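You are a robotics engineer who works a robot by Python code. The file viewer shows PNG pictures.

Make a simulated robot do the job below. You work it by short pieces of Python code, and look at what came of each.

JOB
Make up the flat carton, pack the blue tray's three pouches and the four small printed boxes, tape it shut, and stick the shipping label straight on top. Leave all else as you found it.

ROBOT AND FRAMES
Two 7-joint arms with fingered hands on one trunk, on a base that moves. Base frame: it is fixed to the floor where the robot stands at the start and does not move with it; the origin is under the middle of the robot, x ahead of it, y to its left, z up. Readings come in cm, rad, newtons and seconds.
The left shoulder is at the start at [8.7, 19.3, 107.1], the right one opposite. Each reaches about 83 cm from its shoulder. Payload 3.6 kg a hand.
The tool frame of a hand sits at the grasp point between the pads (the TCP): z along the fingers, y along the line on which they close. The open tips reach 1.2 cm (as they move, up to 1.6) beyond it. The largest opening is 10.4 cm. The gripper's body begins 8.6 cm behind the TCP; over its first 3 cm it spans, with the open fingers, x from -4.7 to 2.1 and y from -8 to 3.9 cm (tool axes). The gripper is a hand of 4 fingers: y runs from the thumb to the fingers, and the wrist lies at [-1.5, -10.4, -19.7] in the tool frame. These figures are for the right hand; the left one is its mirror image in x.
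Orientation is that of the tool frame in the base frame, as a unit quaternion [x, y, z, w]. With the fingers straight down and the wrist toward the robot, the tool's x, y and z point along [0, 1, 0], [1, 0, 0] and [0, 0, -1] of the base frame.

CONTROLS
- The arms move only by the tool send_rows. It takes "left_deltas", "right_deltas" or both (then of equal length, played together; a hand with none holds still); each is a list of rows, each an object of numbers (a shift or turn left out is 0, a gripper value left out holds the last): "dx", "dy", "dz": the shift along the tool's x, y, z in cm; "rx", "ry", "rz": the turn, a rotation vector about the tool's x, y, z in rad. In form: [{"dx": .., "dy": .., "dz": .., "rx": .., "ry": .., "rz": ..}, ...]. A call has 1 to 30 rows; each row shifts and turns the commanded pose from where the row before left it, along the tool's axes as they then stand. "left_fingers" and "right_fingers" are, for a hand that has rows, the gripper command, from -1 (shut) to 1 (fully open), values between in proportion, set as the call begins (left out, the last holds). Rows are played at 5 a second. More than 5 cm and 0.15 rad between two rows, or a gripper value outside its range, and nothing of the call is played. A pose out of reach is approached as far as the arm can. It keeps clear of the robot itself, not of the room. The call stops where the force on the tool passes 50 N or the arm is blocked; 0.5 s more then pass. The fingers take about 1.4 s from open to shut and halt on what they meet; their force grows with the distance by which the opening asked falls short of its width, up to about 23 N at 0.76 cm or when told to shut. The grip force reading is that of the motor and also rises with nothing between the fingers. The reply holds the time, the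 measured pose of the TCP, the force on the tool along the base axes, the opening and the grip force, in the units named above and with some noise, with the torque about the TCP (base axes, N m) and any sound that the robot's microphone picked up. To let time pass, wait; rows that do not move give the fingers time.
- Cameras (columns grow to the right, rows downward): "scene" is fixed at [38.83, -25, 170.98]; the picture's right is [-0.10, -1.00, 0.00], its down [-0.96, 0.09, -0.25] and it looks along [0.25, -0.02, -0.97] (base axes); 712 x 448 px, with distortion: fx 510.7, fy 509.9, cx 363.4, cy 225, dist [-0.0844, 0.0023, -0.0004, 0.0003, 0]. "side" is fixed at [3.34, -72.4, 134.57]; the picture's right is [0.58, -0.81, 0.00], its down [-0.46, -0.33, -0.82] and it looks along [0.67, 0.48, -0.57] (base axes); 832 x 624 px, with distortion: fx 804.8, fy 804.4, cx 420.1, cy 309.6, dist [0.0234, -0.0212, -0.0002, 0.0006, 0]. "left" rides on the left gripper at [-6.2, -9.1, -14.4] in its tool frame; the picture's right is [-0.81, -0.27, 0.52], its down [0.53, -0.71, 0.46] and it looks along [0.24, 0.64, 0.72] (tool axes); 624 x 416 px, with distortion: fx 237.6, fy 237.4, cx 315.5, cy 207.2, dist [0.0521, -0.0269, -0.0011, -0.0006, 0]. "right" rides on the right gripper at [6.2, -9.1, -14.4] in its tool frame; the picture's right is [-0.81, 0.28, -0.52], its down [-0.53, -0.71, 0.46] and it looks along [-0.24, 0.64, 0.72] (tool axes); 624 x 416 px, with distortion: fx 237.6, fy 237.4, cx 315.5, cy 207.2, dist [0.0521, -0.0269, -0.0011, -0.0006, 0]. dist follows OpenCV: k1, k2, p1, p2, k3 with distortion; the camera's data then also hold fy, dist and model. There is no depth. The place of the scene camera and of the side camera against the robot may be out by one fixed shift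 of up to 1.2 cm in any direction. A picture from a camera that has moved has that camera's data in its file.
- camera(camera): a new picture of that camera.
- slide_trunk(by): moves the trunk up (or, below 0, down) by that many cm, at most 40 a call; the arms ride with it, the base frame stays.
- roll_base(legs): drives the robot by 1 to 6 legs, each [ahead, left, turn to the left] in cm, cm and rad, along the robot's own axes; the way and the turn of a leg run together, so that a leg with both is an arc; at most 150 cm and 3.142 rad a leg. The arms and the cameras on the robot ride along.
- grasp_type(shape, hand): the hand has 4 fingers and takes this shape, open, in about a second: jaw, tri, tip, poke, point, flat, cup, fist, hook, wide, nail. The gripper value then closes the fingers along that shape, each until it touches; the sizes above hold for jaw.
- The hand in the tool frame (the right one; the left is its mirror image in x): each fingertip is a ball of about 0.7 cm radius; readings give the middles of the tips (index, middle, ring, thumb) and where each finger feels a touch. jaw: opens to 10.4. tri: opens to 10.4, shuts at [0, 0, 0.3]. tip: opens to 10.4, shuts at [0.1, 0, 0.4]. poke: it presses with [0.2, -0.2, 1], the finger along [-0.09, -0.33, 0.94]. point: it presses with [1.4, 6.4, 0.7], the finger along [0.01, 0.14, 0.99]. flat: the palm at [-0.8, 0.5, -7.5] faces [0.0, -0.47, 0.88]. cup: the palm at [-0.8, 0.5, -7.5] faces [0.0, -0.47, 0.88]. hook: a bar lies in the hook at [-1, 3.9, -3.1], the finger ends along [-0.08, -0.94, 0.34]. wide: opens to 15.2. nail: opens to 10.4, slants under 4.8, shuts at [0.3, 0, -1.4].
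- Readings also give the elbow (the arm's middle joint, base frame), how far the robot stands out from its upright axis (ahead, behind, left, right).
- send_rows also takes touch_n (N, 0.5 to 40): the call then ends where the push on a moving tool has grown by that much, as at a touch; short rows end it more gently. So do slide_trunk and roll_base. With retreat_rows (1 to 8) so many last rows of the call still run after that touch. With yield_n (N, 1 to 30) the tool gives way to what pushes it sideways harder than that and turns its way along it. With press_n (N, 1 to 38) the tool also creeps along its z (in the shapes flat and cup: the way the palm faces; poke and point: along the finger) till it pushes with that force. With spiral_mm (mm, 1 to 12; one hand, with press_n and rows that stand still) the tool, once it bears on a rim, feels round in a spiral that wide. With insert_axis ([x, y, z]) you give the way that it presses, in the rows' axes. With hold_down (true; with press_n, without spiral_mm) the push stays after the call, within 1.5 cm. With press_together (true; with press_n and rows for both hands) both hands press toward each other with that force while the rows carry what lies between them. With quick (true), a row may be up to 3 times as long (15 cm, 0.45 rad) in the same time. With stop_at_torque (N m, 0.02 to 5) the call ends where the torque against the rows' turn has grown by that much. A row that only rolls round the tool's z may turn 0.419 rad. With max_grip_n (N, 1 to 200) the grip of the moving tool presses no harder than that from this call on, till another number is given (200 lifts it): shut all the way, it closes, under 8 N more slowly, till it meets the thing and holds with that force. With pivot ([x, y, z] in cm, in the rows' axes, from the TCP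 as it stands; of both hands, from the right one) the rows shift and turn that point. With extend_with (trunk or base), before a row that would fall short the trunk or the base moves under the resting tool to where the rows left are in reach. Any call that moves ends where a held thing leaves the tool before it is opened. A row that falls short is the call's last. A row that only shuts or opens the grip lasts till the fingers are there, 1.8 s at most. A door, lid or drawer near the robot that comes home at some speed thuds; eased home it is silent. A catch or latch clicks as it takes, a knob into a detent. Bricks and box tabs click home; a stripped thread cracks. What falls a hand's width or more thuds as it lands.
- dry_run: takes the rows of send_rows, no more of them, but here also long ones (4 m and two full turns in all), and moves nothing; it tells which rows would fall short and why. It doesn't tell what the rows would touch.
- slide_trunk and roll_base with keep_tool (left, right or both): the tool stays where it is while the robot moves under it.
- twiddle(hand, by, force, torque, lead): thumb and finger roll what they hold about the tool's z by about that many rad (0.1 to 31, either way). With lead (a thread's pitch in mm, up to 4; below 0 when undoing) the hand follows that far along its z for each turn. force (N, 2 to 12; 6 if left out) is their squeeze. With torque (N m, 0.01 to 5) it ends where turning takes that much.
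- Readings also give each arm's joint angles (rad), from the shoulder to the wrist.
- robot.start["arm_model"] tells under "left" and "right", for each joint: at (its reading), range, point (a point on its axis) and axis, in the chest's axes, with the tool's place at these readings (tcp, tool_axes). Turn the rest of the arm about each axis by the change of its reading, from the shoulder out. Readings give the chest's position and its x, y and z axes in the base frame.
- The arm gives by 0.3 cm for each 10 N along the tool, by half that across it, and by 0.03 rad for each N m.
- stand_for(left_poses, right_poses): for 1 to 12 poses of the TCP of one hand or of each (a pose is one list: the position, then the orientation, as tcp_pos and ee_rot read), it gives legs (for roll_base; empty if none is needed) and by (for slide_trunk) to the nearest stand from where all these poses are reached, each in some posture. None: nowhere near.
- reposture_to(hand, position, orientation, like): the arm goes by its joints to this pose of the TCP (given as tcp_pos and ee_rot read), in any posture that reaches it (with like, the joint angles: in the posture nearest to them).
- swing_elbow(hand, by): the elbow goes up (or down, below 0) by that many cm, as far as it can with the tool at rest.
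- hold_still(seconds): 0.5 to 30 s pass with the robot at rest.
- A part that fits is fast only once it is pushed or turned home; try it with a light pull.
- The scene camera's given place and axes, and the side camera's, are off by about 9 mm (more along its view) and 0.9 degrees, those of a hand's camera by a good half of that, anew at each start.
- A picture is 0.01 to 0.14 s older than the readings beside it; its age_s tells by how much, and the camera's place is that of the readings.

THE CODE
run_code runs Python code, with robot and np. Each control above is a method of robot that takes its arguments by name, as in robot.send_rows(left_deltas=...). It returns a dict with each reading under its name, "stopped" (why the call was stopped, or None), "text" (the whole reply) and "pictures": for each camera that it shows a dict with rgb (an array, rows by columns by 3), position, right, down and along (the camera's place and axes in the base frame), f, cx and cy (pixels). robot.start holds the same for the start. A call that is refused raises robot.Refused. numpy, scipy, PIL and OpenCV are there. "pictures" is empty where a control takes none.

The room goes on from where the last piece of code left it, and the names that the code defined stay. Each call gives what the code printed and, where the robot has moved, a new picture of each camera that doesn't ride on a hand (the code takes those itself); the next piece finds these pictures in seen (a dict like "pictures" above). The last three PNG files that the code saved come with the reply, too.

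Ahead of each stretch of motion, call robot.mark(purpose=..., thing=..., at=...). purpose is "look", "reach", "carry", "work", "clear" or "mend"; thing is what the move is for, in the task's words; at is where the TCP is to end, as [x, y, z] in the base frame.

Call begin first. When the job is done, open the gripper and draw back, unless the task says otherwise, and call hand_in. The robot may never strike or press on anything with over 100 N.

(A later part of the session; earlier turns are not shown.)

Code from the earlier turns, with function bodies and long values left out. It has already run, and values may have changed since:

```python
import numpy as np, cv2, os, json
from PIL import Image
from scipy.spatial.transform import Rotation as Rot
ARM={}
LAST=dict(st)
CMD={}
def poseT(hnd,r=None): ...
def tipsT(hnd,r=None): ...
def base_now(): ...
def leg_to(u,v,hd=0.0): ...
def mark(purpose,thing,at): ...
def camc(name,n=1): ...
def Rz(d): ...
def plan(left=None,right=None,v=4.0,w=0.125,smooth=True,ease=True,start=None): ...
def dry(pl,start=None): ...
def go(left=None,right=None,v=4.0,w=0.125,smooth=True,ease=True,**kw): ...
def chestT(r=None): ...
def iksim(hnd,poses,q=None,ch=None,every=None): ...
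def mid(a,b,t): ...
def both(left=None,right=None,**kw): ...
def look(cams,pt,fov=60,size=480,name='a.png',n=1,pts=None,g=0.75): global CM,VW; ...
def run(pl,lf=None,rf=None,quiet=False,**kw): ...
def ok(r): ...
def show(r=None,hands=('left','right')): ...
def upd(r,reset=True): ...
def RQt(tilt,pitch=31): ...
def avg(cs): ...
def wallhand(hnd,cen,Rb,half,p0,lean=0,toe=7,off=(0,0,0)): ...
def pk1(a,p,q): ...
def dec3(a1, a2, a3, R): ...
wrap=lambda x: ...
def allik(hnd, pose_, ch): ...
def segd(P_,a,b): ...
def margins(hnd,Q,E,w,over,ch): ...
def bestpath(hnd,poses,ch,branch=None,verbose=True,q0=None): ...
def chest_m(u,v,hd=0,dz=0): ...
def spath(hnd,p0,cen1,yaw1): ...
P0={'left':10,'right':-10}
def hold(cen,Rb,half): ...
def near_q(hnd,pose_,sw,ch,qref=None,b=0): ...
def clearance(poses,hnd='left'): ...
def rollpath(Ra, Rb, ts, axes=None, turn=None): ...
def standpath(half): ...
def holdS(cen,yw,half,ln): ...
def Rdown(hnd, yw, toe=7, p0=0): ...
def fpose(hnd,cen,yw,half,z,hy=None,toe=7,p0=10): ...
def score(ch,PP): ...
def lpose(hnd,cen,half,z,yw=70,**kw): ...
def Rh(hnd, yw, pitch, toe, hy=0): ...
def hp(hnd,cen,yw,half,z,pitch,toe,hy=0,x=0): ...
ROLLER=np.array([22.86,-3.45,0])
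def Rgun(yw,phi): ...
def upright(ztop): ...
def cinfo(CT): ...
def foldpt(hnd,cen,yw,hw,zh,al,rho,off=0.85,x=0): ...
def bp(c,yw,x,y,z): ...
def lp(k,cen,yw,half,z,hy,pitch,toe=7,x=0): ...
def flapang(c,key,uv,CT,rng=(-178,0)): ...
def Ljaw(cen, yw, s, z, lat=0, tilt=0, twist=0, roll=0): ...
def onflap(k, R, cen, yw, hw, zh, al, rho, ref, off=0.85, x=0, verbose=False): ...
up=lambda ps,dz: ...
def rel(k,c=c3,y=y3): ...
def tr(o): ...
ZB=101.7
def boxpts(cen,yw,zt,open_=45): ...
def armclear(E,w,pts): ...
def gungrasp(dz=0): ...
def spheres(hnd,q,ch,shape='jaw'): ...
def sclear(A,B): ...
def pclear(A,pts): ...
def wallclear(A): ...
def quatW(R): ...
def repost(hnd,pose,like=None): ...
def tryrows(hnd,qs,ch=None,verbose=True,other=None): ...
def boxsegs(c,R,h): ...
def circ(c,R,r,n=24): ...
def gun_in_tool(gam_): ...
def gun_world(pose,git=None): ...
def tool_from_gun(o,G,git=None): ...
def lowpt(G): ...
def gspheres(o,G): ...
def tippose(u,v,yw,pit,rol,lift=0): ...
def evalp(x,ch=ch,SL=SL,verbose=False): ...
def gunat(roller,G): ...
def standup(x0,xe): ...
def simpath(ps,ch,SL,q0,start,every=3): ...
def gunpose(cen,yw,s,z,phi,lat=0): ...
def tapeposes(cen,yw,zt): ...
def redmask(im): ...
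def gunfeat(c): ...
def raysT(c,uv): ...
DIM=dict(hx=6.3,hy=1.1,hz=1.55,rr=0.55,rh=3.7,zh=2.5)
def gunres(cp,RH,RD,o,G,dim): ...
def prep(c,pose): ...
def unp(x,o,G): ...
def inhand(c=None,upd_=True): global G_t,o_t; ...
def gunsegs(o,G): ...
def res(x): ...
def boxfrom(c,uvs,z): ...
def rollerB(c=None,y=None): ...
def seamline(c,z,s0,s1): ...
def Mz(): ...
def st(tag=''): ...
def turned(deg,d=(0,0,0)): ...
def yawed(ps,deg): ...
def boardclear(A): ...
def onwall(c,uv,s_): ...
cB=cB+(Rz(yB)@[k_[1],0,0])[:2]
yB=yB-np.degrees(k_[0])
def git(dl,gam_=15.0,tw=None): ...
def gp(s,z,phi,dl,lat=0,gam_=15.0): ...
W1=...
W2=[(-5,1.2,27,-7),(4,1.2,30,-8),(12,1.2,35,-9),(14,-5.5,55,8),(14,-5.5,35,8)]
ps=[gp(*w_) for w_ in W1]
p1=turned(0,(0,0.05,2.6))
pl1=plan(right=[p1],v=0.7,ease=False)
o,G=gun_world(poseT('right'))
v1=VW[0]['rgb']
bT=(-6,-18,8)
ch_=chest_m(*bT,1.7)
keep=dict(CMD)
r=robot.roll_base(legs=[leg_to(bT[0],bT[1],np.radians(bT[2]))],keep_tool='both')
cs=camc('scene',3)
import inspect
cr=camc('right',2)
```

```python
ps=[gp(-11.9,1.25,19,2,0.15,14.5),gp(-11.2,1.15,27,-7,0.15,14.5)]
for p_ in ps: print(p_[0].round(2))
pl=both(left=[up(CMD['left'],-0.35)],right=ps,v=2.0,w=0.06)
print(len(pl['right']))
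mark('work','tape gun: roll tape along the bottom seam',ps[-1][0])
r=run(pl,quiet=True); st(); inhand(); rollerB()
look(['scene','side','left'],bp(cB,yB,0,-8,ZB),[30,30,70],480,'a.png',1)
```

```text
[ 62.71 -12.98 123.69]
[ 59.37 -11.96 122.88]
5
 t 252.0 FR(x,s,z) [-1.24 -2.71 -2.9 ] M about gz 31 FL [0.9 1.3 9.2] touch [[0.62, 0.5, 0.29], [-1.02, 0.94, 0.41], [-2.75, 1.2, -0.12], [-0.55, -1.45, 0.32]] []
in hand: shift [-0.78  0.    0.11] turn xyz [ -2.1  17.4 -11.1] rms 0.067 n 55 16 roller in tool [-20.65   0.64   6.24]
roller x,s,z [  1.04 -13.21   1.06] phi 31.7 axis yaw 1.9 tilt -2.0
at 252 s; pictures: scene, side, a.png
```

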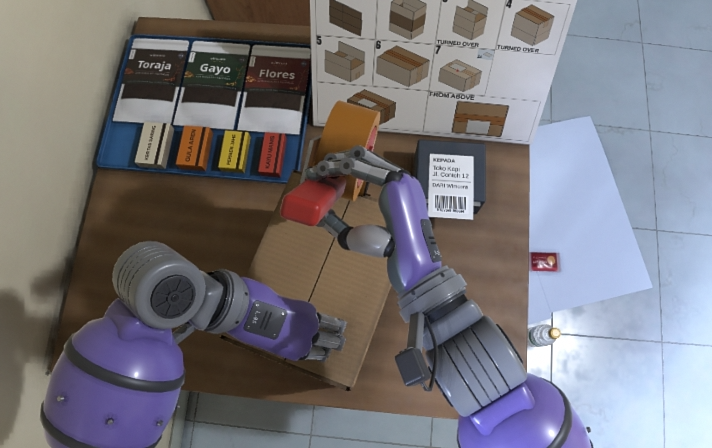

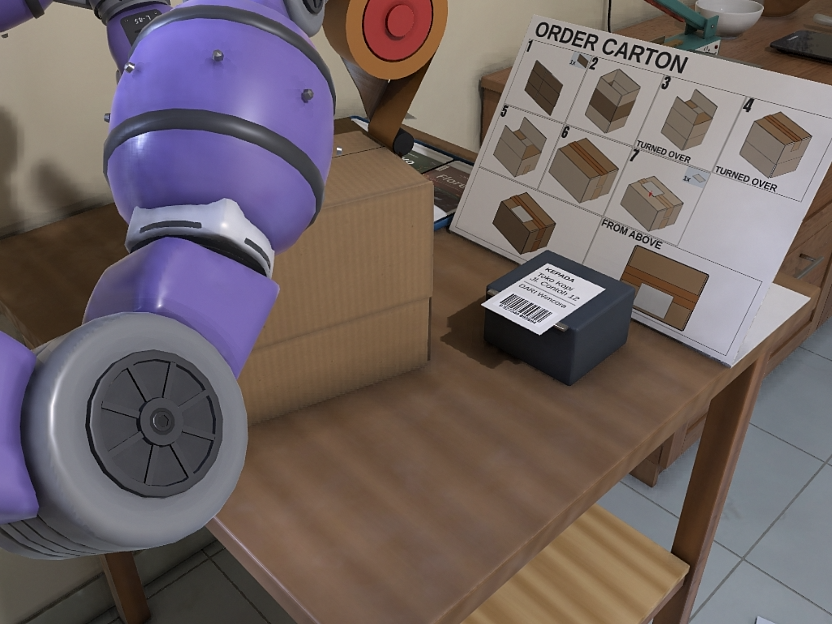

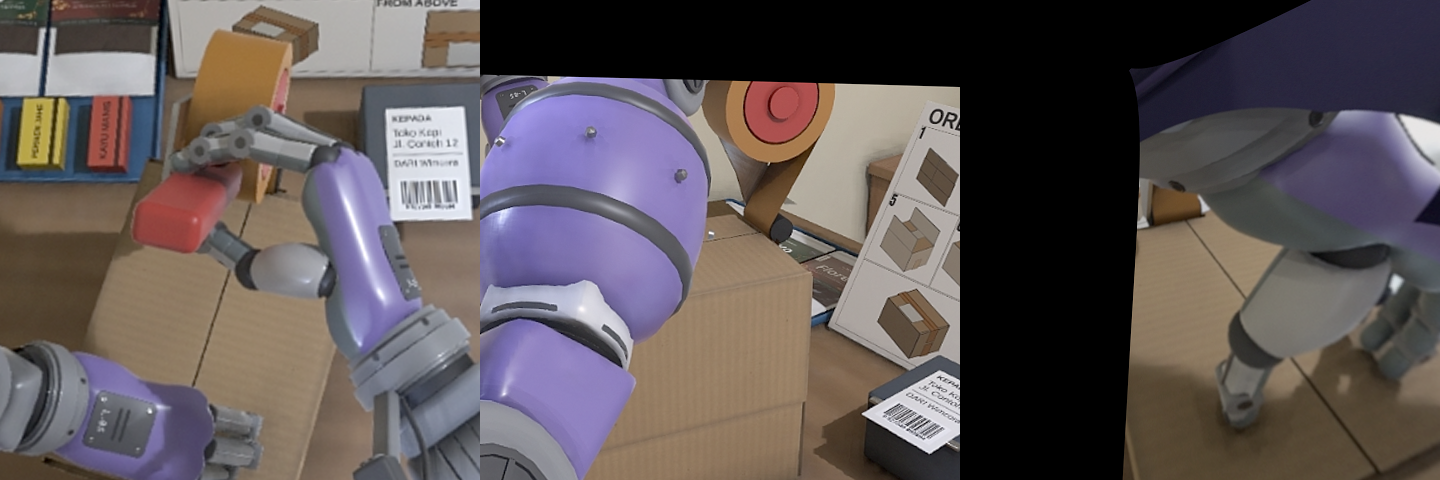

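```python
cs=camc('side',4); csn=camc('scene',4); cl=camc('left',4); cr=camc('right',3)
pt=bp(cB,yB,0,-12.8,ZB+1)
look([cs,csn,cl],pt,[8,14,30],640,'a.png')
inhand(cr); rollerB()
print(poseT('left')[0],CMD['left'][0],(poseT('left')[0]-[cB[0],cB[1],ZB])@Rz(yB))
print((tipsT('left')-[cB[0],cB[1],ZB])@Rz(yB))
Image.fromarray(cr['rgb']).save('b.png')
```

```text
in hand: shift [-0.79  0.    0.1 ] turn xyz [ -2.   17.4 -11.2] rms 0.067 n 55 16 roller in tool [-20.66   0.66   6.21]
roller x,s,z [  1.01 -13.22   1.06] phi 31.7 axis yaw 1.9 tilt -1.9
[ 46.8   -8.63 103.06] [ 46.79  -8.62 102.69] [-0.08  8.16  1.36]
[[-4.26  8.78  0.99]
 [-4.42  7.08  1.2 ]
 [-4.66  5.52  1.77]
 [ 4.18  8.02  1.03]]
at 252 s; pictures: a.png, b.png
```

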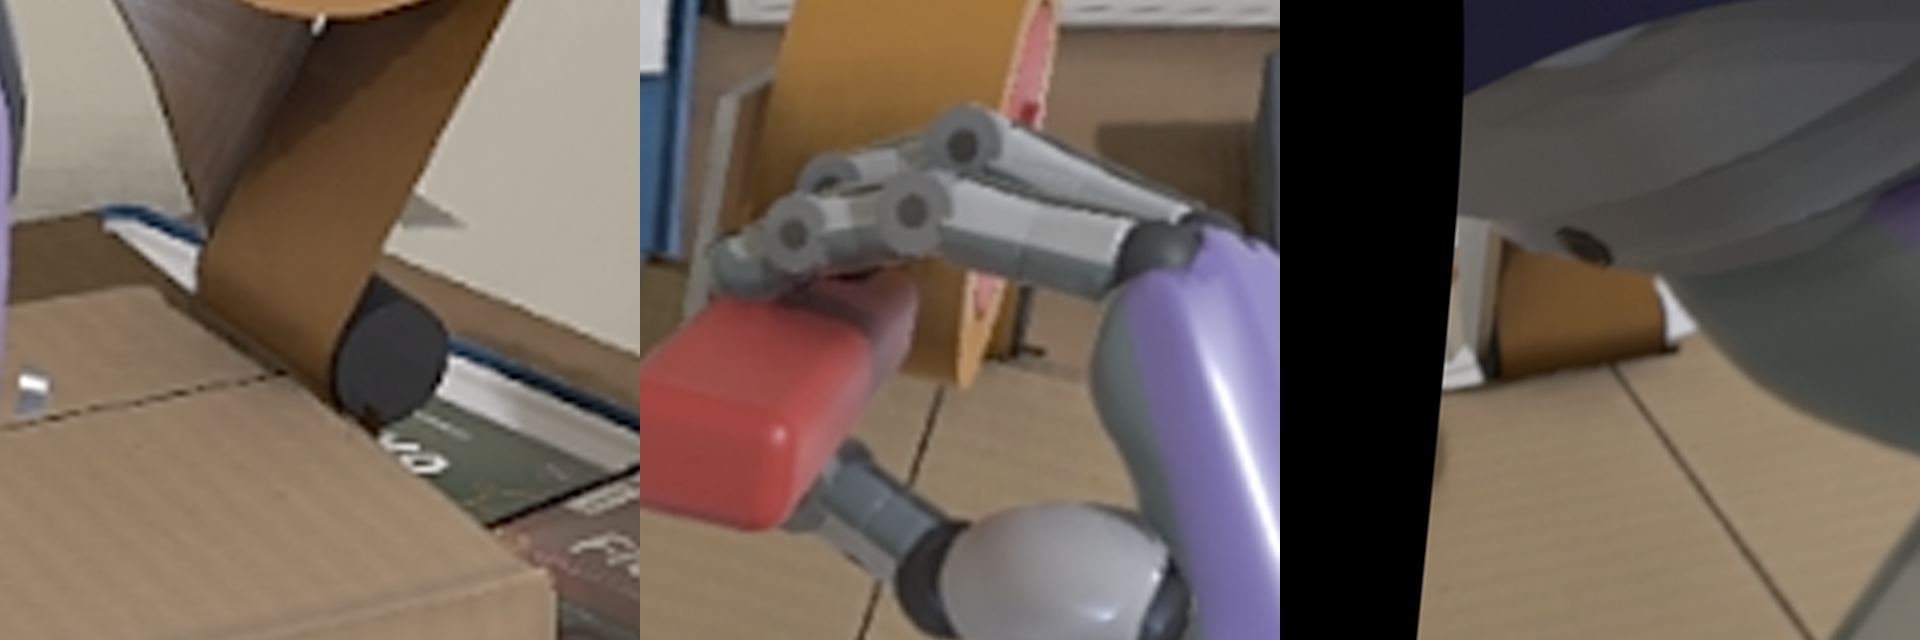

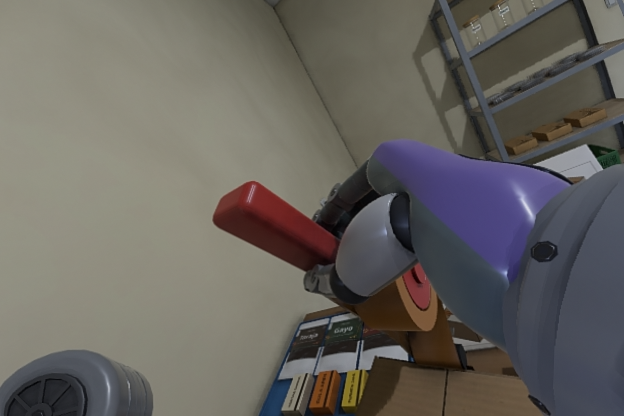

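```python
ps=[gp(-11.7,1.6,27,-10,0.2,17.2)]
print(ps[0][0]-CMD['right'][0],(ps[0][0]-CMD['right'][0])@Rz(yB),np.degrees(Rot.from_matrix(ps[0][1]@CMD['right'][1].T).as_rotvec())@Rz(yB))
pl=both(right=ps,v=0.6,w=0.03)
print(len(pl['right']))
mark('work','tape gun: roll tape along the bottom seam',ps[-1][0])
r=run(pl,quiet=True); st(); inhand(); rollerB()
look(['side','scene','left'],bp(cB,yB,0,-12,ZB+1),[8,14,30],640,'a.png',3)
```

```text
[ 0.51 -0.09  0.46] [ 0.07 -0.51  0.46] [ 3.    2.64 -0.87]
4
 t 253.1 FR(x,s,z) [ 0.02 -1.88  0.1 ] M about gz 49 FL [0.8 0.  7.5] touch [[0.62, 0.52, 0.43], [-1.18, 0.87, 0.41], [-2.86, 1.13, 0.06], [-0.22, -1.5, 0.3]] ['heard: rip']
in hand: shift [-0.71 -0.09  0.37] turn xyz [ -2.5  18.6 -10.6] rms 0.069 n 57 19 roller in tool [-20.46   0.37   6.91]
roller x,s,z [  0.86 -12.49   1.27] phi 28.7 axis yaw 1.3 tilt -1.0
at 253 s; pictures: scene, side, a.png
```

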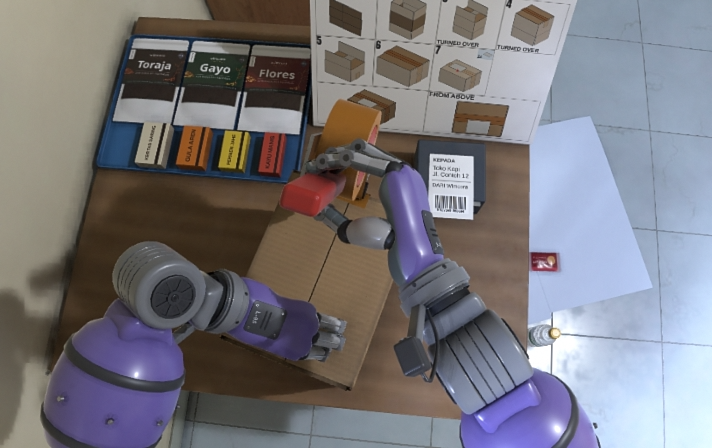

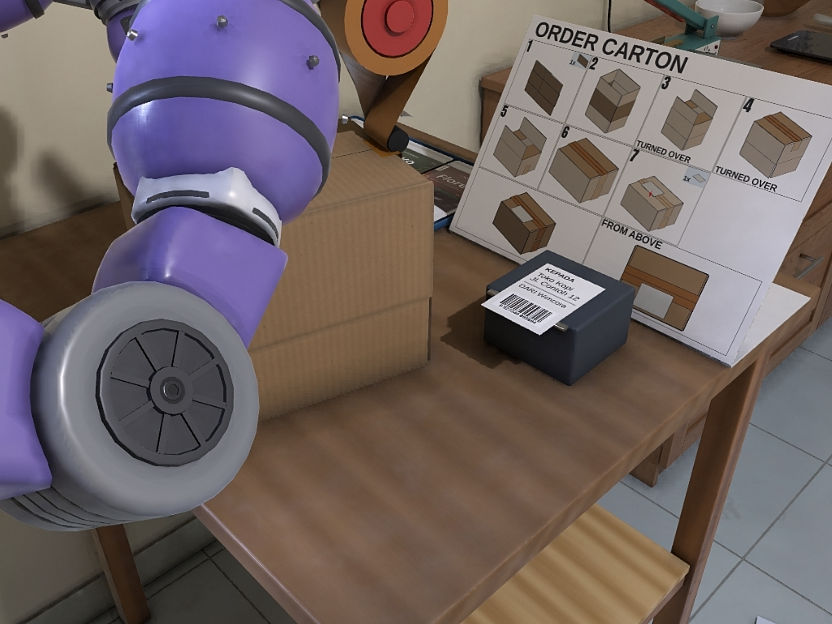

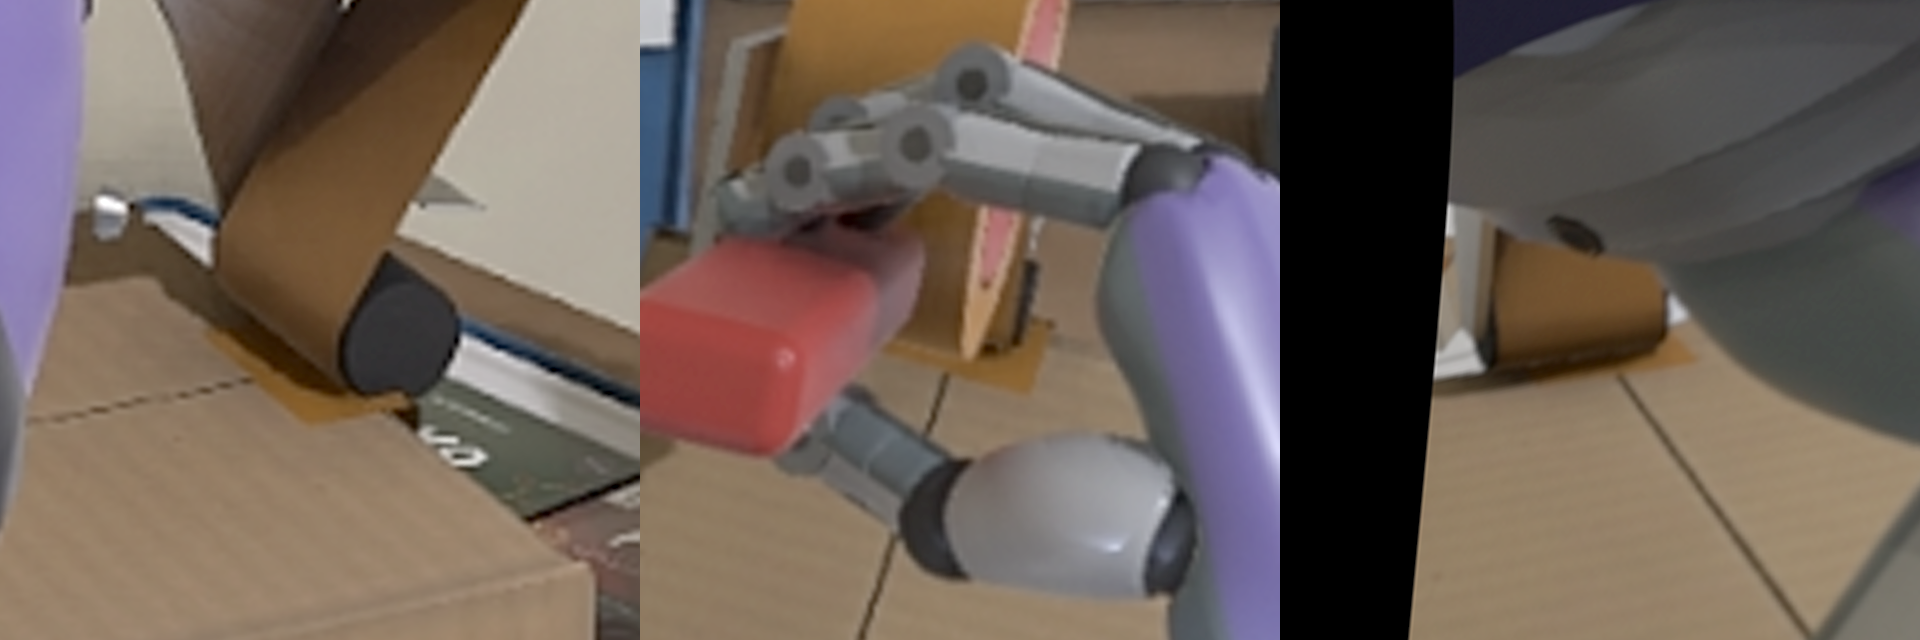

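```python
ps=[gp(-9.5,1.25,27.5,-10.3,0.3,18.6),gp(-6.5,1.25,27,-10.3,0.0,18.6)]
for p_ in ps: print((p_[0]-CMD['right'][0])@Rz(yB),np.degrees(Rot.from_matrix(p_[1]@CMD['right'][1].T).as_rotvec())@Rz(yB))
pl=both(right=ps,v=1.0,w=0.05)
print(len(pl['right']))
mark('work','tape gun: roll tape along the bottom seam',ps[-1][0])
r=run(pl,quiet=True); st(); inhand(); rollerB()
look(['side','scene','left'],bp(cB,yB,0,-8,ZB+1),[16,20,50],640,'a.png',3)
```

```text
[ 0.11  2.37 -0.4 ] [-0.14  1.51 -0.03]
[-0.19  5.2  -0.34] [ 0.36  1.51 -0.03]
7
 t 254.8 FR(x,s,z) [ 0.18 -0.14  4.6 ] M about gz 62 FL [ 1.  -0.4  7.7] touch [[0.76, 0.67, 0.4], [-1.2, 1.01, 0.42], [-2.78, 1.15, 0.03], [0.05, -1.5, 0.29]] ['heard: rip']
in hand: shift [-0.5   0.01  0.21] turn xyz [ -5.2  18.1 -10.4] rms 0.048 n 61 19 roller in tool [-20.27   0.55   6.65]
roller x,s,z [-0.08 -7.29  1.42] phi 28.8 axis yaw -1.5 tilt -0.2
at 255 s; pictures: scene, side, a.png
```

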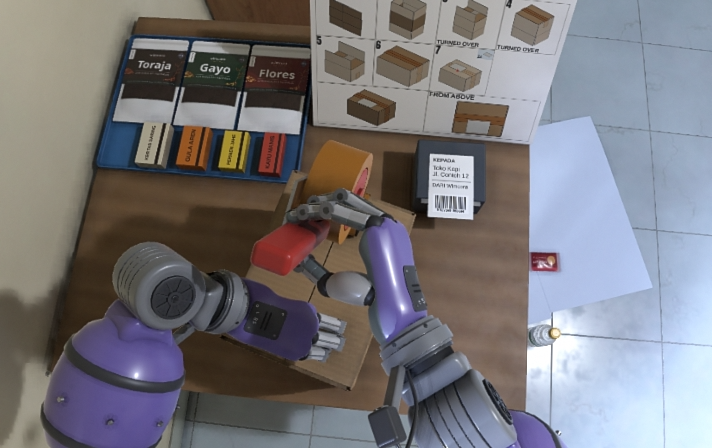

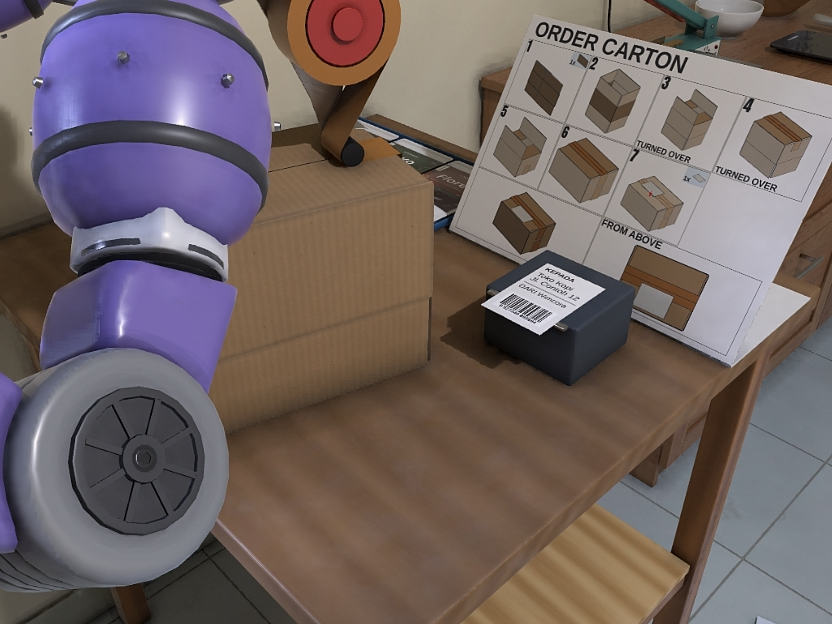

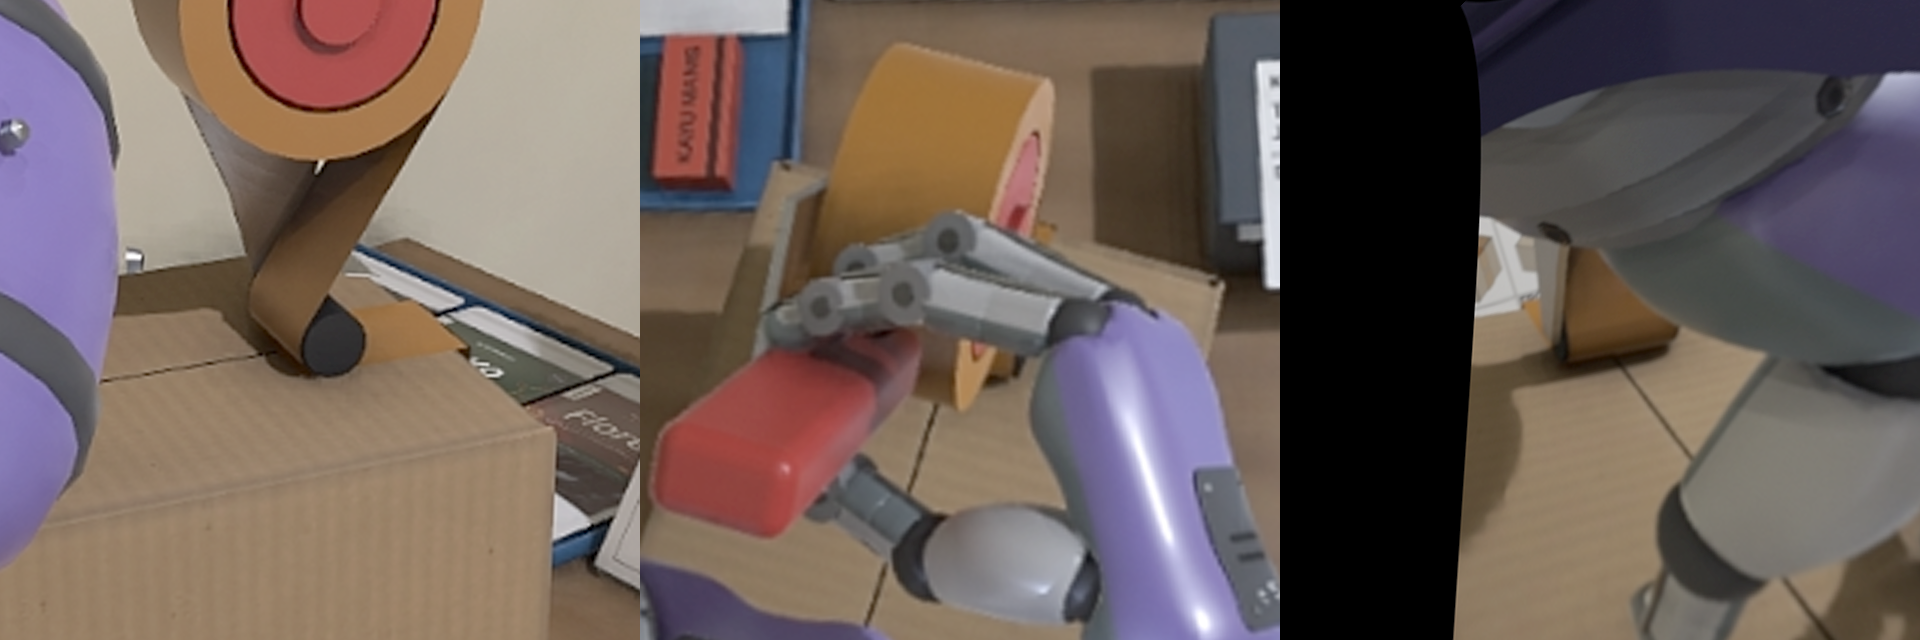

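```python
ch=chestT()
def Lpress(s,xf,z,tilt,twist=0,roll=0):
    # left jaw, index tip at (xf,s,z)
    p,R=Ljaw(cB,yB,s,ZB+z,0,tilt,twist,roll); tp=(tipsT('left')-poseT('left')[0])@poseT('left')[1]
    return bp(cB,yB,xf,s,ZB+z)-R@tp[0],R
print((tipsT('left')-poseT('left')[0])@poseT('left')[1])
WW2=[(-6.5,1.25,27,-10.3),(4,1.25,30,-10),(12,1.25,35,-10),(13.8,0,45,-2),(14,-5.5,55,8),(14,-5.5,35,8)]
pr=[gp(*w,0,18.1) for w in WW2]
for L in [Lpress(6,7,1.0,15),Lpress(6,7,1.0,7),Lpress(3,7,1.0,7),Lpress(0,7,1.0,7),Lpress(6,7,1.0,7,0,15),Lpress(2,7,1.0,7,0,15)]:
    oL=iksim('left',plan(left=[L])['left']); A=spheres('left',oL[-1][0],ch,'jaw')
    pl=plan(right=pr,ease=False,v=2); oR=iksim('right',pl['right'])
    c1=[sclear(A,spheres('right',x[0],ch,'jaw')) for x in oR]
    c2=[sclear(A,gspheres(*gun_world(p_))) for p_ in pl['right']]
    print('L',L[0].round(1),oL[-1][0].round(2),'err %.1f'%oL[-1][1],'elb',oL[-1][2].round(0),'hand %.1f gun %.1f'%(min(c1),min(c2)),np.argmin(c1),np.argmin(c2),len(c1),'Rerr %.1f'%max(x[1] for x in oR))
for i in range(0,len(oR),3): print(i,oR[i][0].round(2),'elb',oR[i][2].round(0),'wr',oR[i][3].round(0),'tcp',pl['right'][i][0].round(0))
print(oR[-1][0],ARM['right']['rng'])
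```

```text
[[-0.62  4.19  0.35]
 [ 1.1   4.33  0.36]
 [ 2.72  4.55 -0.  ]
 [ 0.09 -4.26  0.34]]
L [ 52.7   1.4 103.2] [ 1.58  0.13 -0.8   0.22  1.49 -1.59 -2.07] err 0.4 elb [ 24.   5. 127.] hand 5.5 gun 0.4 11 5 23 Rerr 0.0
L [ 52.7   1.3 103.1] [ 1.63  0.07 -0.85  0.11  1.46 -1.67 -2.03] err 3.2 elb [ 24.   8. 125.] hand 4.7 gun -0.2 14 7 23 Rerr 0.0
L [ 55.6   0.5 103.1] [ 1.59  0.11 -0.86  0.27  1.46 -1.67 -1.92] err 6.2 elb [ 24.   4. 128.] hand 4.8 gun -0.8 10 6 23 Rerr 0.0
L [ 58.5  -0.4 103.1] [ 1.56  0.13 -0.89  0.38  1.48 -1.64 -1.85] err 8.6 elb [ 24.   5. 127.] hand 4.5 gun -1.9 10 6 23 Rerr 0.0
L [ 52.8   1.3 102. ] [ 1.56  0.15 -0.78  0.18  1.6  -1.78 -2.04] err 6.6 elb [ 23.  10. 123.] hand 5.6 gun -1.5 11 22 23 Rerr 0.0
L [ 56.7   0.1 102. ] [ 1.5   0.18 -0.77  0.37  1.6  -1.75 -1.91] err 10.3 elb [ 24.   7. 125.] hand 5.9 gun -2.5 12 8 23 Rerr 0.0
0 [ 0.89  0.33 -0.5   1.87  0.33 -0.81  1.44] elb [ 21. -43. 108.] wr [ 37. -26. 125.] tcp [ 53. -10. 123.]
3 [ 0.78  0.28 -0.52  2.07  0.17 -0.92  1.49] elb [ 18. -42. 106.] wr [ 31. -24. 124.] tcp [ 48.  -8. 123.]
6 [ 0.68  0.23 -0.58  2.23  0.01 -1.01  1.51] elb [ 16. -40. 103.] wr [ 26. -22. 124.] tcp [ 42.  -7. 123.]
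9 [ 0.58  0.17 -0.69  2.37 -0.18 -1.07  1.5 ] elb [ 13. -39. 102.] wr [ 20. -20. 123.] tcp [ 36.  -5. 122.]
12 [ 0.41  0.19 -0.85  2.41 -0.53 -0.87  1.48] elb [  7. -40. 100.] wr [ 15. -19. 118.] tcp [ 31.  -3. 120.]
15 [ 0.16  0.2  -0.85  2.28 -1.02 -0.45  1.63] elb [ -0. -41.  99.] wr [ 13. -18. 111.] tcp [ 28.  -3. 115.]
18 [ 0.1   0.24 -0.86  2.11 -1.87 -0.36  2.34] elb [ -2. -42.  99.] wr [ 13. -18. 104.] tcp [ 27.  -2. 111.]
21 [ 0.21  0.22 -0.8   2.23 -0.93 -0.46  1.7 ] elb [  1. -42.  99.] wr [ 15. -19. 110.] tcp [ 31.  -3. 114.]
[ 0.29  0.25 -0.81  2.25 -0.79 -0.56  1.66] [[-1.15  2.97]
 [-0.4   2.57]
 [-2.57  2.57]
 [ 0.03  2.51]
 [-2.86  2.86]
 [-2.01  2.01]
 [-3.    3.  ]]
at 255 s; pictures: none, as the robot has not moved
```

```python
import itertools
prs=pl['right']; SR=[spheres('right',x[0],ch,'jaw') for x in oR]; SG=[gspheres(*gun_world(p_)) for p_ in prs]
res=[]
for s,tilt,tw,ro in itertools.product([4,7],[7,15,22],[-30,-15,0,15,30],[-8,0,8]):
    L=Lpress(s,7.3,1.0,tilt,tw,ro)
    oL=iksim('left',plan(left=[L],ease=False)['left']); A=spheres('left',oL[-1][0],ch,'jaw')
    if oL[-1][1]>0.2: continue
    tp=((tipsT('left')-poseT('left')[0])@poseT('left')[1])@L[1].T+L[0]; tp=(tp-[cB[0],cB[1],ZB])@Rz(yB)
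    res.append((s,tilt,tw,ro,oL[-1][0][3],oL[-1][0][5],min(sclear(A,x) for x in SR),min(sclear(A,x) for x in SG),*tp[1],*tp[3]))
for x in sorted(res,key=lambda x:-x[7])[:25]: print(np.round(x,1))
```

```text
[ 4.   7.  30.   8.   0.5 -1.5  7.2  1.9  8.   2.4  1.1 14.9  7.5 -0.5]
[ 7.  15.  30.   8.   1.  -1.4 11.2  1.9  8.   5.5  1.3 14.9 10.2 -1. ]
[ 4.  15.  30.   8.   0.7 -1.4  9.1  1.9  8.   2.5  1.3 14.9  7.2 -1. ]
[ 7.   7.  30.   8.   0.8 -1.5 10.   1.9  8.   5.4  1.1 14.9 10.5 -0.5]
[ 7.  22.  30.   8.   1.1 -1.3 11.6  1.8  8.   5.5  1.5 14.9 10.  -1.3]
[ 4.  22.  30.   8.   0.9 -1.3  9.8  1.8  8.   2.5  1.5 14.9  7.  -1.3]
[ 7.  15.  30.   0.   1.2 -1.3 10.6  1.6  8.   5.5  1.4 15.  10.5  0.1]
[ 4.   7.  30.   0.   0.8 -1.4  8.1  1.6  8.   2.5  1.2 15.   7.6  0.6]
[ 4.  15.  30.   0.   1.  -1.3  9.4  1.6  8.   2.5  1.4 15.   7.5  0.1]
[ 7.   7.  30.   0.   1.  -1.4 10.1  1.6  8.   5.5  1.2 15.  10.6  0.6]
[ 7.  22.  30.   0.   1.3 -1.2 10.9  1.6  8.   5.6  1.6 15.  10.4 -0.3]
[ 4.  22.  30.   0.   1.1 -1.2  9.9  1.6  8.   2.6  1.6 15.   7.4 -0.3]
[ 7.  15.  15.   8.   0.6 -1.5  9.   1.4  7.6  5.3  1.4 15.6  8.2 -0.5]
[ 4.  22.  15.   8.   0.4 -1.5  7.1  1.3  7.6  2.4  1.6 15.6  5.  -0.6]
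[ 7.  15.  30.  -8.   1.3 -1.3  9.5  1.3  8.   5.5  1.5 14.9 10.8  1.1]
[ 7.  22.  15.   8.   0.8 -1.5 10.2  1.3  7.6  5.4  1.6 15.6  8.  -0.6]
[ 4.   7.  30.  -8.   0.9 -1.4  7.9  1.3  8.   2.5  1.3 14.9  7.7  1.6]
[ 4.  15.  30.  -8.   1.1 -1.3  8.5  1.3  8.   2.5  1.5 14.9  7.8  1.1]
[ 4.  22.  30.  -8.   1.3 -1.2  8.9  1.3  8.   2.6  1.7 14.9  7.8  0.6]
[ 7.   7.  30.  -8.   1.2 -1.4  9.   1.3  8.   5.5  1.3 14.9 10.7  1.6]
[ 7.  15.  15.   0.   0.9 -1.5  9.7  1.1  7.6  5.4  1.4 15.6  8.5  0.6]
[ 4.  15.  15.   0.   0.6 -1.5  7.3  1.1  7.6  2.4  1.4 15.6  5.5  0.6]
[ 7.   7.  15.   0.   0.6 -1.6  7.9  1.1  7.6  5.3  1.2 15.6  8.5  0.8]
[ 4.  22.  15.   0.   0.8 -1.4  8.7  1.1  7.6  2.4  1.6 15.6  5.4  0.4]
[ 7.  22.  15.   0.   1.  -1.4 10.7  1.1  7.6  5.4  1.6 15.6  8.4  0.4]
at 255 s; pictures: none, as the robot has not moved
```

```python
L1=Lpress(5.5,7.4,1.6,9,30,4); 
c0=CMD['left']
way=[up(c0,1.6),( (c0[0]+L1[0])/2+[0,0,1.8],mid(c0[1],L1[1],0.5)),up(L1,0.8),L1]
pl=plan(left=way,v=2.5,w=0.11); o=iksim('left',pl['left'],every=3)
A=spheres('right',LAST['right_joint angles'],ch,'jaw'); Gs=gspheres(*gun_world(poseT('right')))
print([round(min(sclear(spheres('left',x[0],ch),A),sclear(spheres('left',x[0],ch),Gs)),1) for x in o])
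d=dry(pl)
if 'fall short' not in d['text'] or 'No row' in d['text'] or 'no row' in d['text']:
    pass
print(len(pl['left']))
```

```text
l 0 [ 1.36  0.21 -0.82  0.94  1.49 -1.62 -1.48] err 0.0 elb [ 21.   9. 119.] wr [ 49.   2. 123.]
l 3 [ 1.34  0.31 -0.75  0.93  1.5  -1.55 -1.38] err 0.0 elb [ 20.  12. 119.] wr [ 49.   8. 124.]
l 6 [ 1.32  0.38 -0.68  0.86  1.5  -1.44 -1.3 ] err 0.0 elb [ 19.  15. 119.] wr [ 48.  15. 122.]
l 7 [ 1.31  0.38 -0.68  0.86  1.5  -1.42 -1.31] err 0.0 elb [ 19.  14. 118.] wr [ 48.  15. 121.]
[np.float64(2.5), np.float64(3.3), np.float64(4.8), np.float64(6.1), np.float64(6.2), np.float64(6.8), np.float64(7.3), np.float64(7.4)]
every row is in reach
8
at 255 s; pictures: scene, side
```

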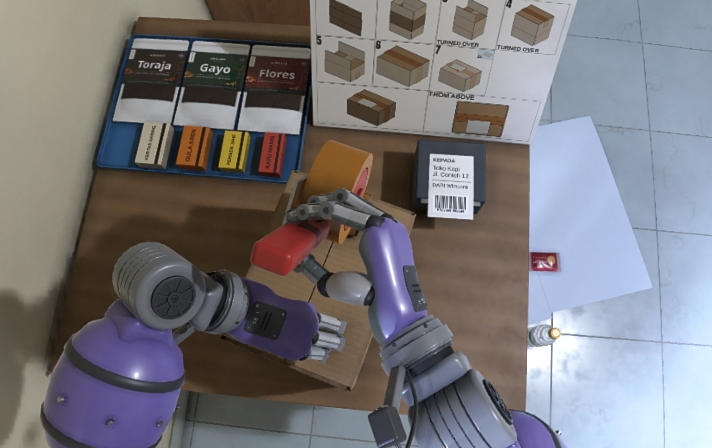

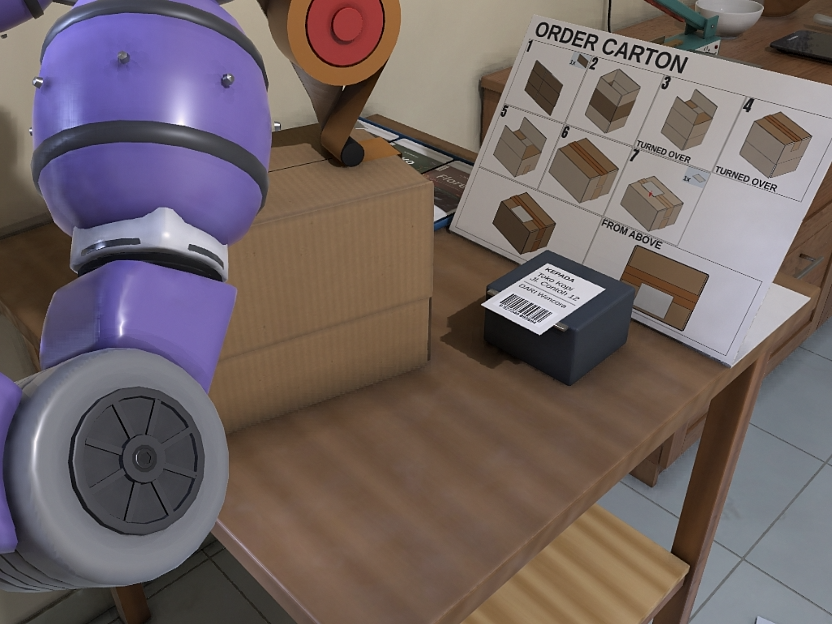

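```python
mark('reach','carton: steady it by the left flap',up(L1,-1.0)[0])
ok(run(pl,quiet=True)); st('lifted')
r=go(left=[up(L1,-1.6)],v=0.3,ease=False,touch_n=11,quiet=True); st('down')
print(((tipsT('left')-[cB[0],cB[1],ZB])@Rz(yB)).round(2),LAST['left_touch'])
inhand(); rollerB()
look(['side','scene','left'],bp(cB,yB,0,0,ZB+1),[30,30,80],640,'a.png',2)
```

```text
lifted t 256.9 FR(x,s,z) [0.54 0.04 4.9 ] M about gz 58 FL [ 0.9  0.4 -0.2] touch [[0.5, 0.8, 0.46], [-1.21, 0.99, 0.35], [-2.75, 1.1, -0.13], [0.29, -1.52, 0.31]] []
t 258.8 stopped: stopped in row 6 (left hand): the force on the tool changed by as much as was asked; the commanded pose now li
L p [ 51.09   2.05 102.26] y [ 0.21 -0.97  0.15] z [ 0.13 -0.12 -0.98] F [ 0.5 -0.5  1.6] M [-0.08 -0.01 -0.03] gap 7.48 0.0 elb [ 19.  15. 118.] q [ 1.28  0.37 -0.65  0.85  1.49 -1.42 -1.33] touch [[-0.97, 4.77, 1.13], None, None, None]
  > heard: rip
down t 258.8 FR(x,s,z) [-0.1  -0.71  2.6 ] M about gz 35 FL [-0.4 -0.6  1.6] touch [[0.53, 0.77, 0.38], [-1.24, 1.02, 0.52], [-2.76, 1.11, -0.12], [0.19, -1.39, 0.35]] ['heard: rip']
[[ 7.23  5.5   0.71]
 [ 8.12  4.03  1.01]
 [ 8.83  2.65  1.53]
 [15.29  9.27 -0.41]] [[-0.97, 4.77, 1.13], None, None, None]
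in hand: shift [-0.29 -0.11  0.14] turn xyz [-4.9 17.1 -6.2] rms 0.040 n 61 23 roller in tool [-20.15  -1.09   6.28]
roller x,s,z [-0.43 -6.02  1.55] phi 25.4 axis yaw -2.4 tilt 0.6
at 259 s; pictures: scene, side, a.png
```

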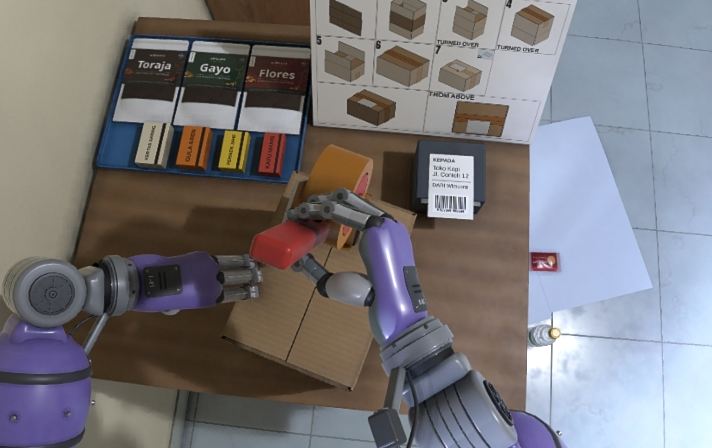

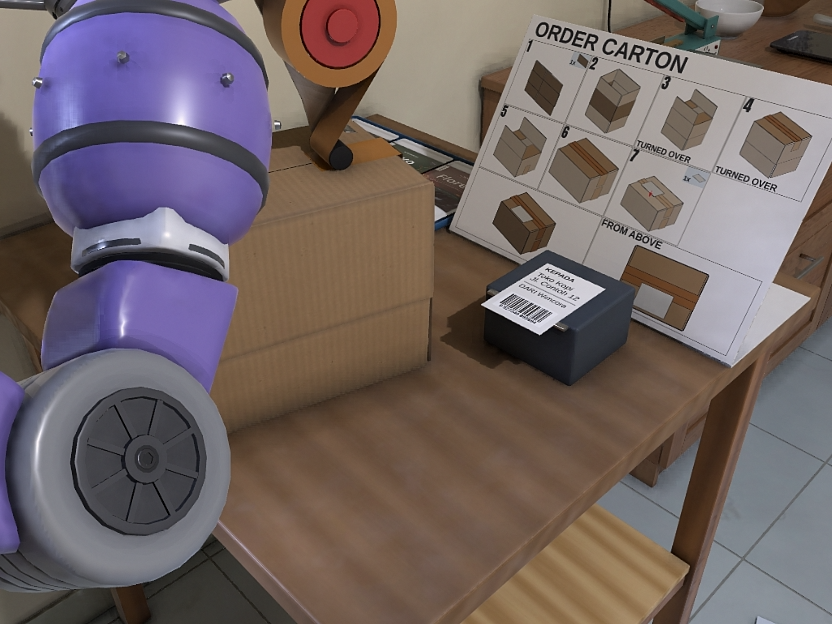

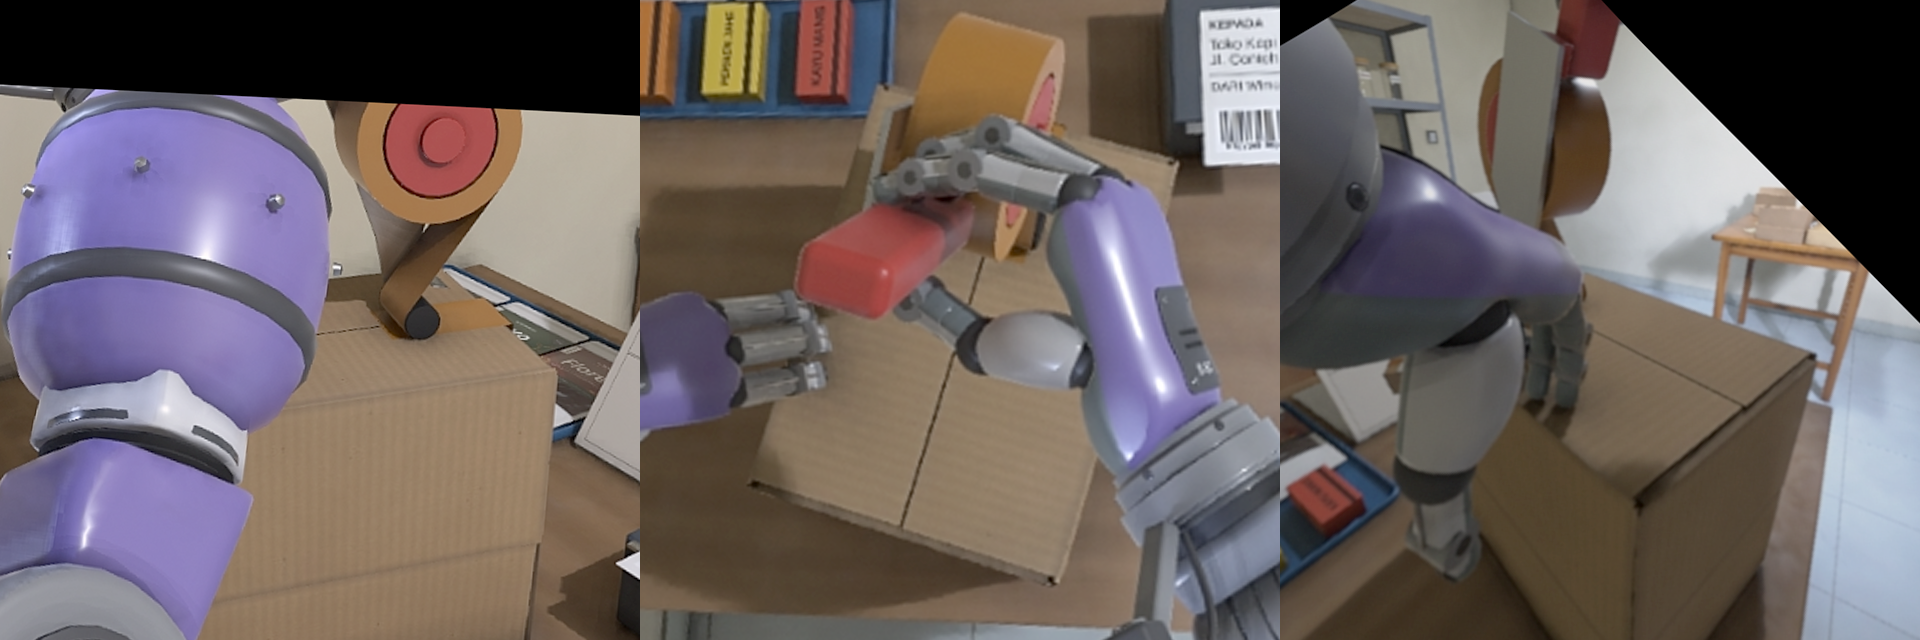

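```python
print(poseT('right')[0],CMD['right'][0],chestT()[0],base_now())
WN=[(12,1.3,35,-8),(12.8,1.1,52,-7),(13.2,0.9,68,-6),(13.5,0.5,84,-5),(13.7,0,100,-4),(13.7,-2,113,-3),(13.7,-5.5,113,-3)]
PN=[gp(*w,0,17) for w in WN]
for p_ in PN: print(p_[0].round(1),(p_[0]+p_[1]@[-1.5,-10.4,-19.7]).round(1))
Lp=poseT('left'); res=[]
for u,v,hd,dz in itertools.product([-14,-8,-2],[-26,-18,-8,2],[-25,-10,8,25],[-20,-10,1.7]):
    ch=chest_m(u,v,hd,dz); Ql,ml,_,_=bestpath('left',[Lp],ch,0,False)
    if ml.min()<0.05: continue
    Q,m,c,E=bestpath('right',PN,ch,0,False)
    res.append((u,v,hd,dz,ml.min(),m.min(),c,*Q[-1]))
for x in sorted(res,key=lambda x:x[6])[:20]: print(np.round(x,2))
```

```text
[ 54.98 -10.81 123.59] [ 54.86 -10.71 123.  ] [ -5.98 -18.39 129.99] (array([ -5.97, -18.21]), np.float64(0.141588974175501))
[ 34.5  -4.5 122. ] [ 18.5 -20.  121.5]
[ 28.8  -2.7 118.3] [ 13.4 -18.4 114.5]
[ 24.9  -1.5 113.5] [ 11.  -17.7 106.9]
[ 22.4  -0.8 107.8] [ 10.7 -17.6  98.9]
[ 21.5  -0.5 101.4] [ 12.5 -18.1  91.1]
[22.1 -0.7 94.7] [ 15.6 -19.1  83.9]
[22.1 -0.7 91.2] [ 15.6 -19.1  80.4]
[-14.   -18.   -10.   -10.     0.75   0.48   0.49   1.34   0.09  -2.08   1.41  -2.01  -1.26   2.44]
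[ -8.   -26.     8.     1.7    0.17   0.32   0.57   0.78  -0.08  -1.93   0.72  -2.15  -1.5    2.53]
[-14.     2.   -25.   -10.     0.45   0.39   0.58   0.77   0.34  -1.05   1.44  -0.16   1.16   0.39]
[-14.   -18.   -10.   -20.     0.6    0.33   0.6    1.69   0.16  -2.04   1.84  -1.79  -1.11   2.18]
[-14.     2.   -10.     1.7    0.71   0.42   0.64   0.56   0.25  -0.95   0.81  -0.1    1.59   0.19]
[ -8.     2.   -25.     1.7    0.54   0.41   0.66   0.55   0.18  -1.09   0.86  -0.2    1.59   0.23]
[ -8.   -18.   -10.     1.7    0.86   0.33   0.68   0.82  -0.07  -2.06   0.79  -2.26  -1.51   2.68]
[-14.    -8.   -25.   -10.     0.58   0.48   0.7    0.62   0.08  -0.95   1.39  -0.46   1.08   0.45]
[-14.    -8.   -10.     1.7    0.86   0.44   0.7    0.63   0.09  -1.21   0.74   0.07   1.49   0.01]
[ -8.   -18.     8.     1.7    0.79   0.26   0.71   0.81   0.18  -1.95   1.03  -2.17  -1.52   2.46]
[ -8.   -26.     8.   -10.     0.65   0.16   0.77   1.24   0.14  -2.04   1.54  -1.87  -1.3    2.06]
[-14.    -8.   -25.   -20.     0.55   0.26   0.77   1.77   0.18  -2.1    1.83  -1.97  -1.13   2.49]
[ -8.    -8.   -10.     1.7    0.67   0.27   0.8    0.94   0.18  -2.17   1.02  -2.22  -1.61   2.65]
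[ -8.    -8.   -25.     1.7    0.65   0.32   0.83   0.63   0.04  -1.44   0.8    0.07   1.47   0.  ]
[-14.   -26.   -10.   -10.     0.61   0.31   0.89   1.15  -0.09  -1.86   1.18  -2.22  -1.1    2.54]
[-14.   -18.   -25.   -10.     0.72   0.28   0.92   1.25  -0.12  -2.03   1.21  -2.23  -1.17   2.69]
[-14.   -18.   -25.   -20.     0.61   0.27   1.01   1.58  -0.05  -1.96   1.66  -1.99  -0.94   2.43]
[-14.   -26.   -10.   -20.     0.48   0.24   1.03   1.52  -0.03  -1.88   1.63  -1.85  -0.96   2.18]
[ -8.     2.   -10.     1.7    0.59   0.15   1.05   0.39   0.37  -0.92   1.07  -0.13   1.51   0.14]
[-14.    -8.   -10.   -10.     0.66   0.18   1.05   1.36   0.37  -2.05   1.57  -2.17  -1.29   2.55]
at 259 s; pictures: none, as the robot has not moved
```

```python
print(LAST['text'][:600])
CMD['right']=up(poseT('right'),-0.08)
TOP=[gp(4,1.25,30,-9,0,17)]
pl=plan(right=TOP+PN,v=2.5,w=0.1,ease=False); print(len(pl['right']))
o=iksim('right',pl['right'],every=2)
dry(pl);
```

```text
clock: 258.8
left_tcp_pos: [50.8, -5.79, 102.26]
left_ee_rot: [0.995, 0.034, 0.054, 0.074]
left_force: [0.4, -0.6, 1.6]
left_moment: [-0.08, 0.0, -0.03]
left_finger_gap: 7.48
left_grasp_force: 0.0
left_shape: jaw
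left_fingertips: [[-0.62, 4.43, 0.46], [1.12, 4.42, 0.34], [2.72, 4.55, 0.0], [0.06, -4.51, 0.3]]
left_touch: [[-0.97, 4.77, 1.13], -, -, -]
left_joint angles: [1.285, 0.368, -0.648, 0.855, 1.487, -1.422, -1.326]
left_elbow: [21.19, 11.41, 117.83]
right_tcp_pos: [52.68, -19.09, 123.59]
right_ee_rot: [0.625, 0.519, 0.548, -0.2]
right_force: [0.6, -0.4, 2.6]
right_moment: [-0.15, -0.32,
25
r 0 [ 0.88  0.32 -0.5   1.89  0.3  -0.81  1.44] err 0.0 elb [ 21. -43. 108.] wr [ 37. -26. 125.]
r 2 [ 0.78  0.28 -0.51  2.05  0.18 -0.88  1.48] err 0.0 elb [ 18. -42. 106.] wr [ 32. -24. 124.]
r 4 [ 0.69  0.24 -0.55  2.2   0.04 -0.95  1.5 ] err 0.0 elb [ 16. -41. 104.] wr [ 27. -23. 123.]
r 6 [ 0.6   0.19 -0.63  2.32 -0.12 -0.99  1.49] err 0.0 elb [ 13. -39. 102.] wr [ 22. -21. 122.]
r 8 [ 0.49  0.16 -0.75  2.4  -0.31 -0.98  1.46] err 0.0 elb [ 10. -39. 100.] wr [ 18. -20. 121.]
r 10 [ 0.33  0.18 -0.85  2.39 -0.6  -0.74  1.46] err 0.0 elb [  5. -40.  99.] wr [ 14. -19. 116.]
r 12 [ 0.15  0.18 -0.86  2.31 -0.95 -0.44  1.53] err 0.0 elb [ -1. -40.  98.] wr [ 12. -18. 112.]
r 14 [-0.26 -0.16 -0.57  2.19 -1.31  0.25  1.49] err 0.0 elb [-13. -32. 101.] wr [ 11. -18. 106.]
r 16 [-0.3  -0.19 -0.49  2.03 -0.96  0.55  0.97] err 0.0 elb [-15. -32. 102.] wr [ 10. -18. 101.]
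r 18 [-0.24 -0.14 -0.46  1.84 -0.77  0.77  0.65] err 0.0 elb [-13. -33. 101.] wr [ 11. -18.  96.]
r 20 [-0.14 -0.1  -0.44  1.62 -0.69  0.98  0.41] err 0.0 elb [-10. -34. 100.] wr [ 13. -18.  91.]
r 22 [-0.01 -0.08 -0.43  1.34 -0.65  1.19  0.21] err 0.0 elb [ -6. -34.  99.] wr [ 15. -19.  85.]
r 24 [ 0.11 -0.09 -0.44  1.03 -0.6   1.38  0.05] err 0.0 elb [ -2. -33.  99.] wr [ 16. -19.  80.]
every row is in reach
at 259 s; pictures: scene, side
```

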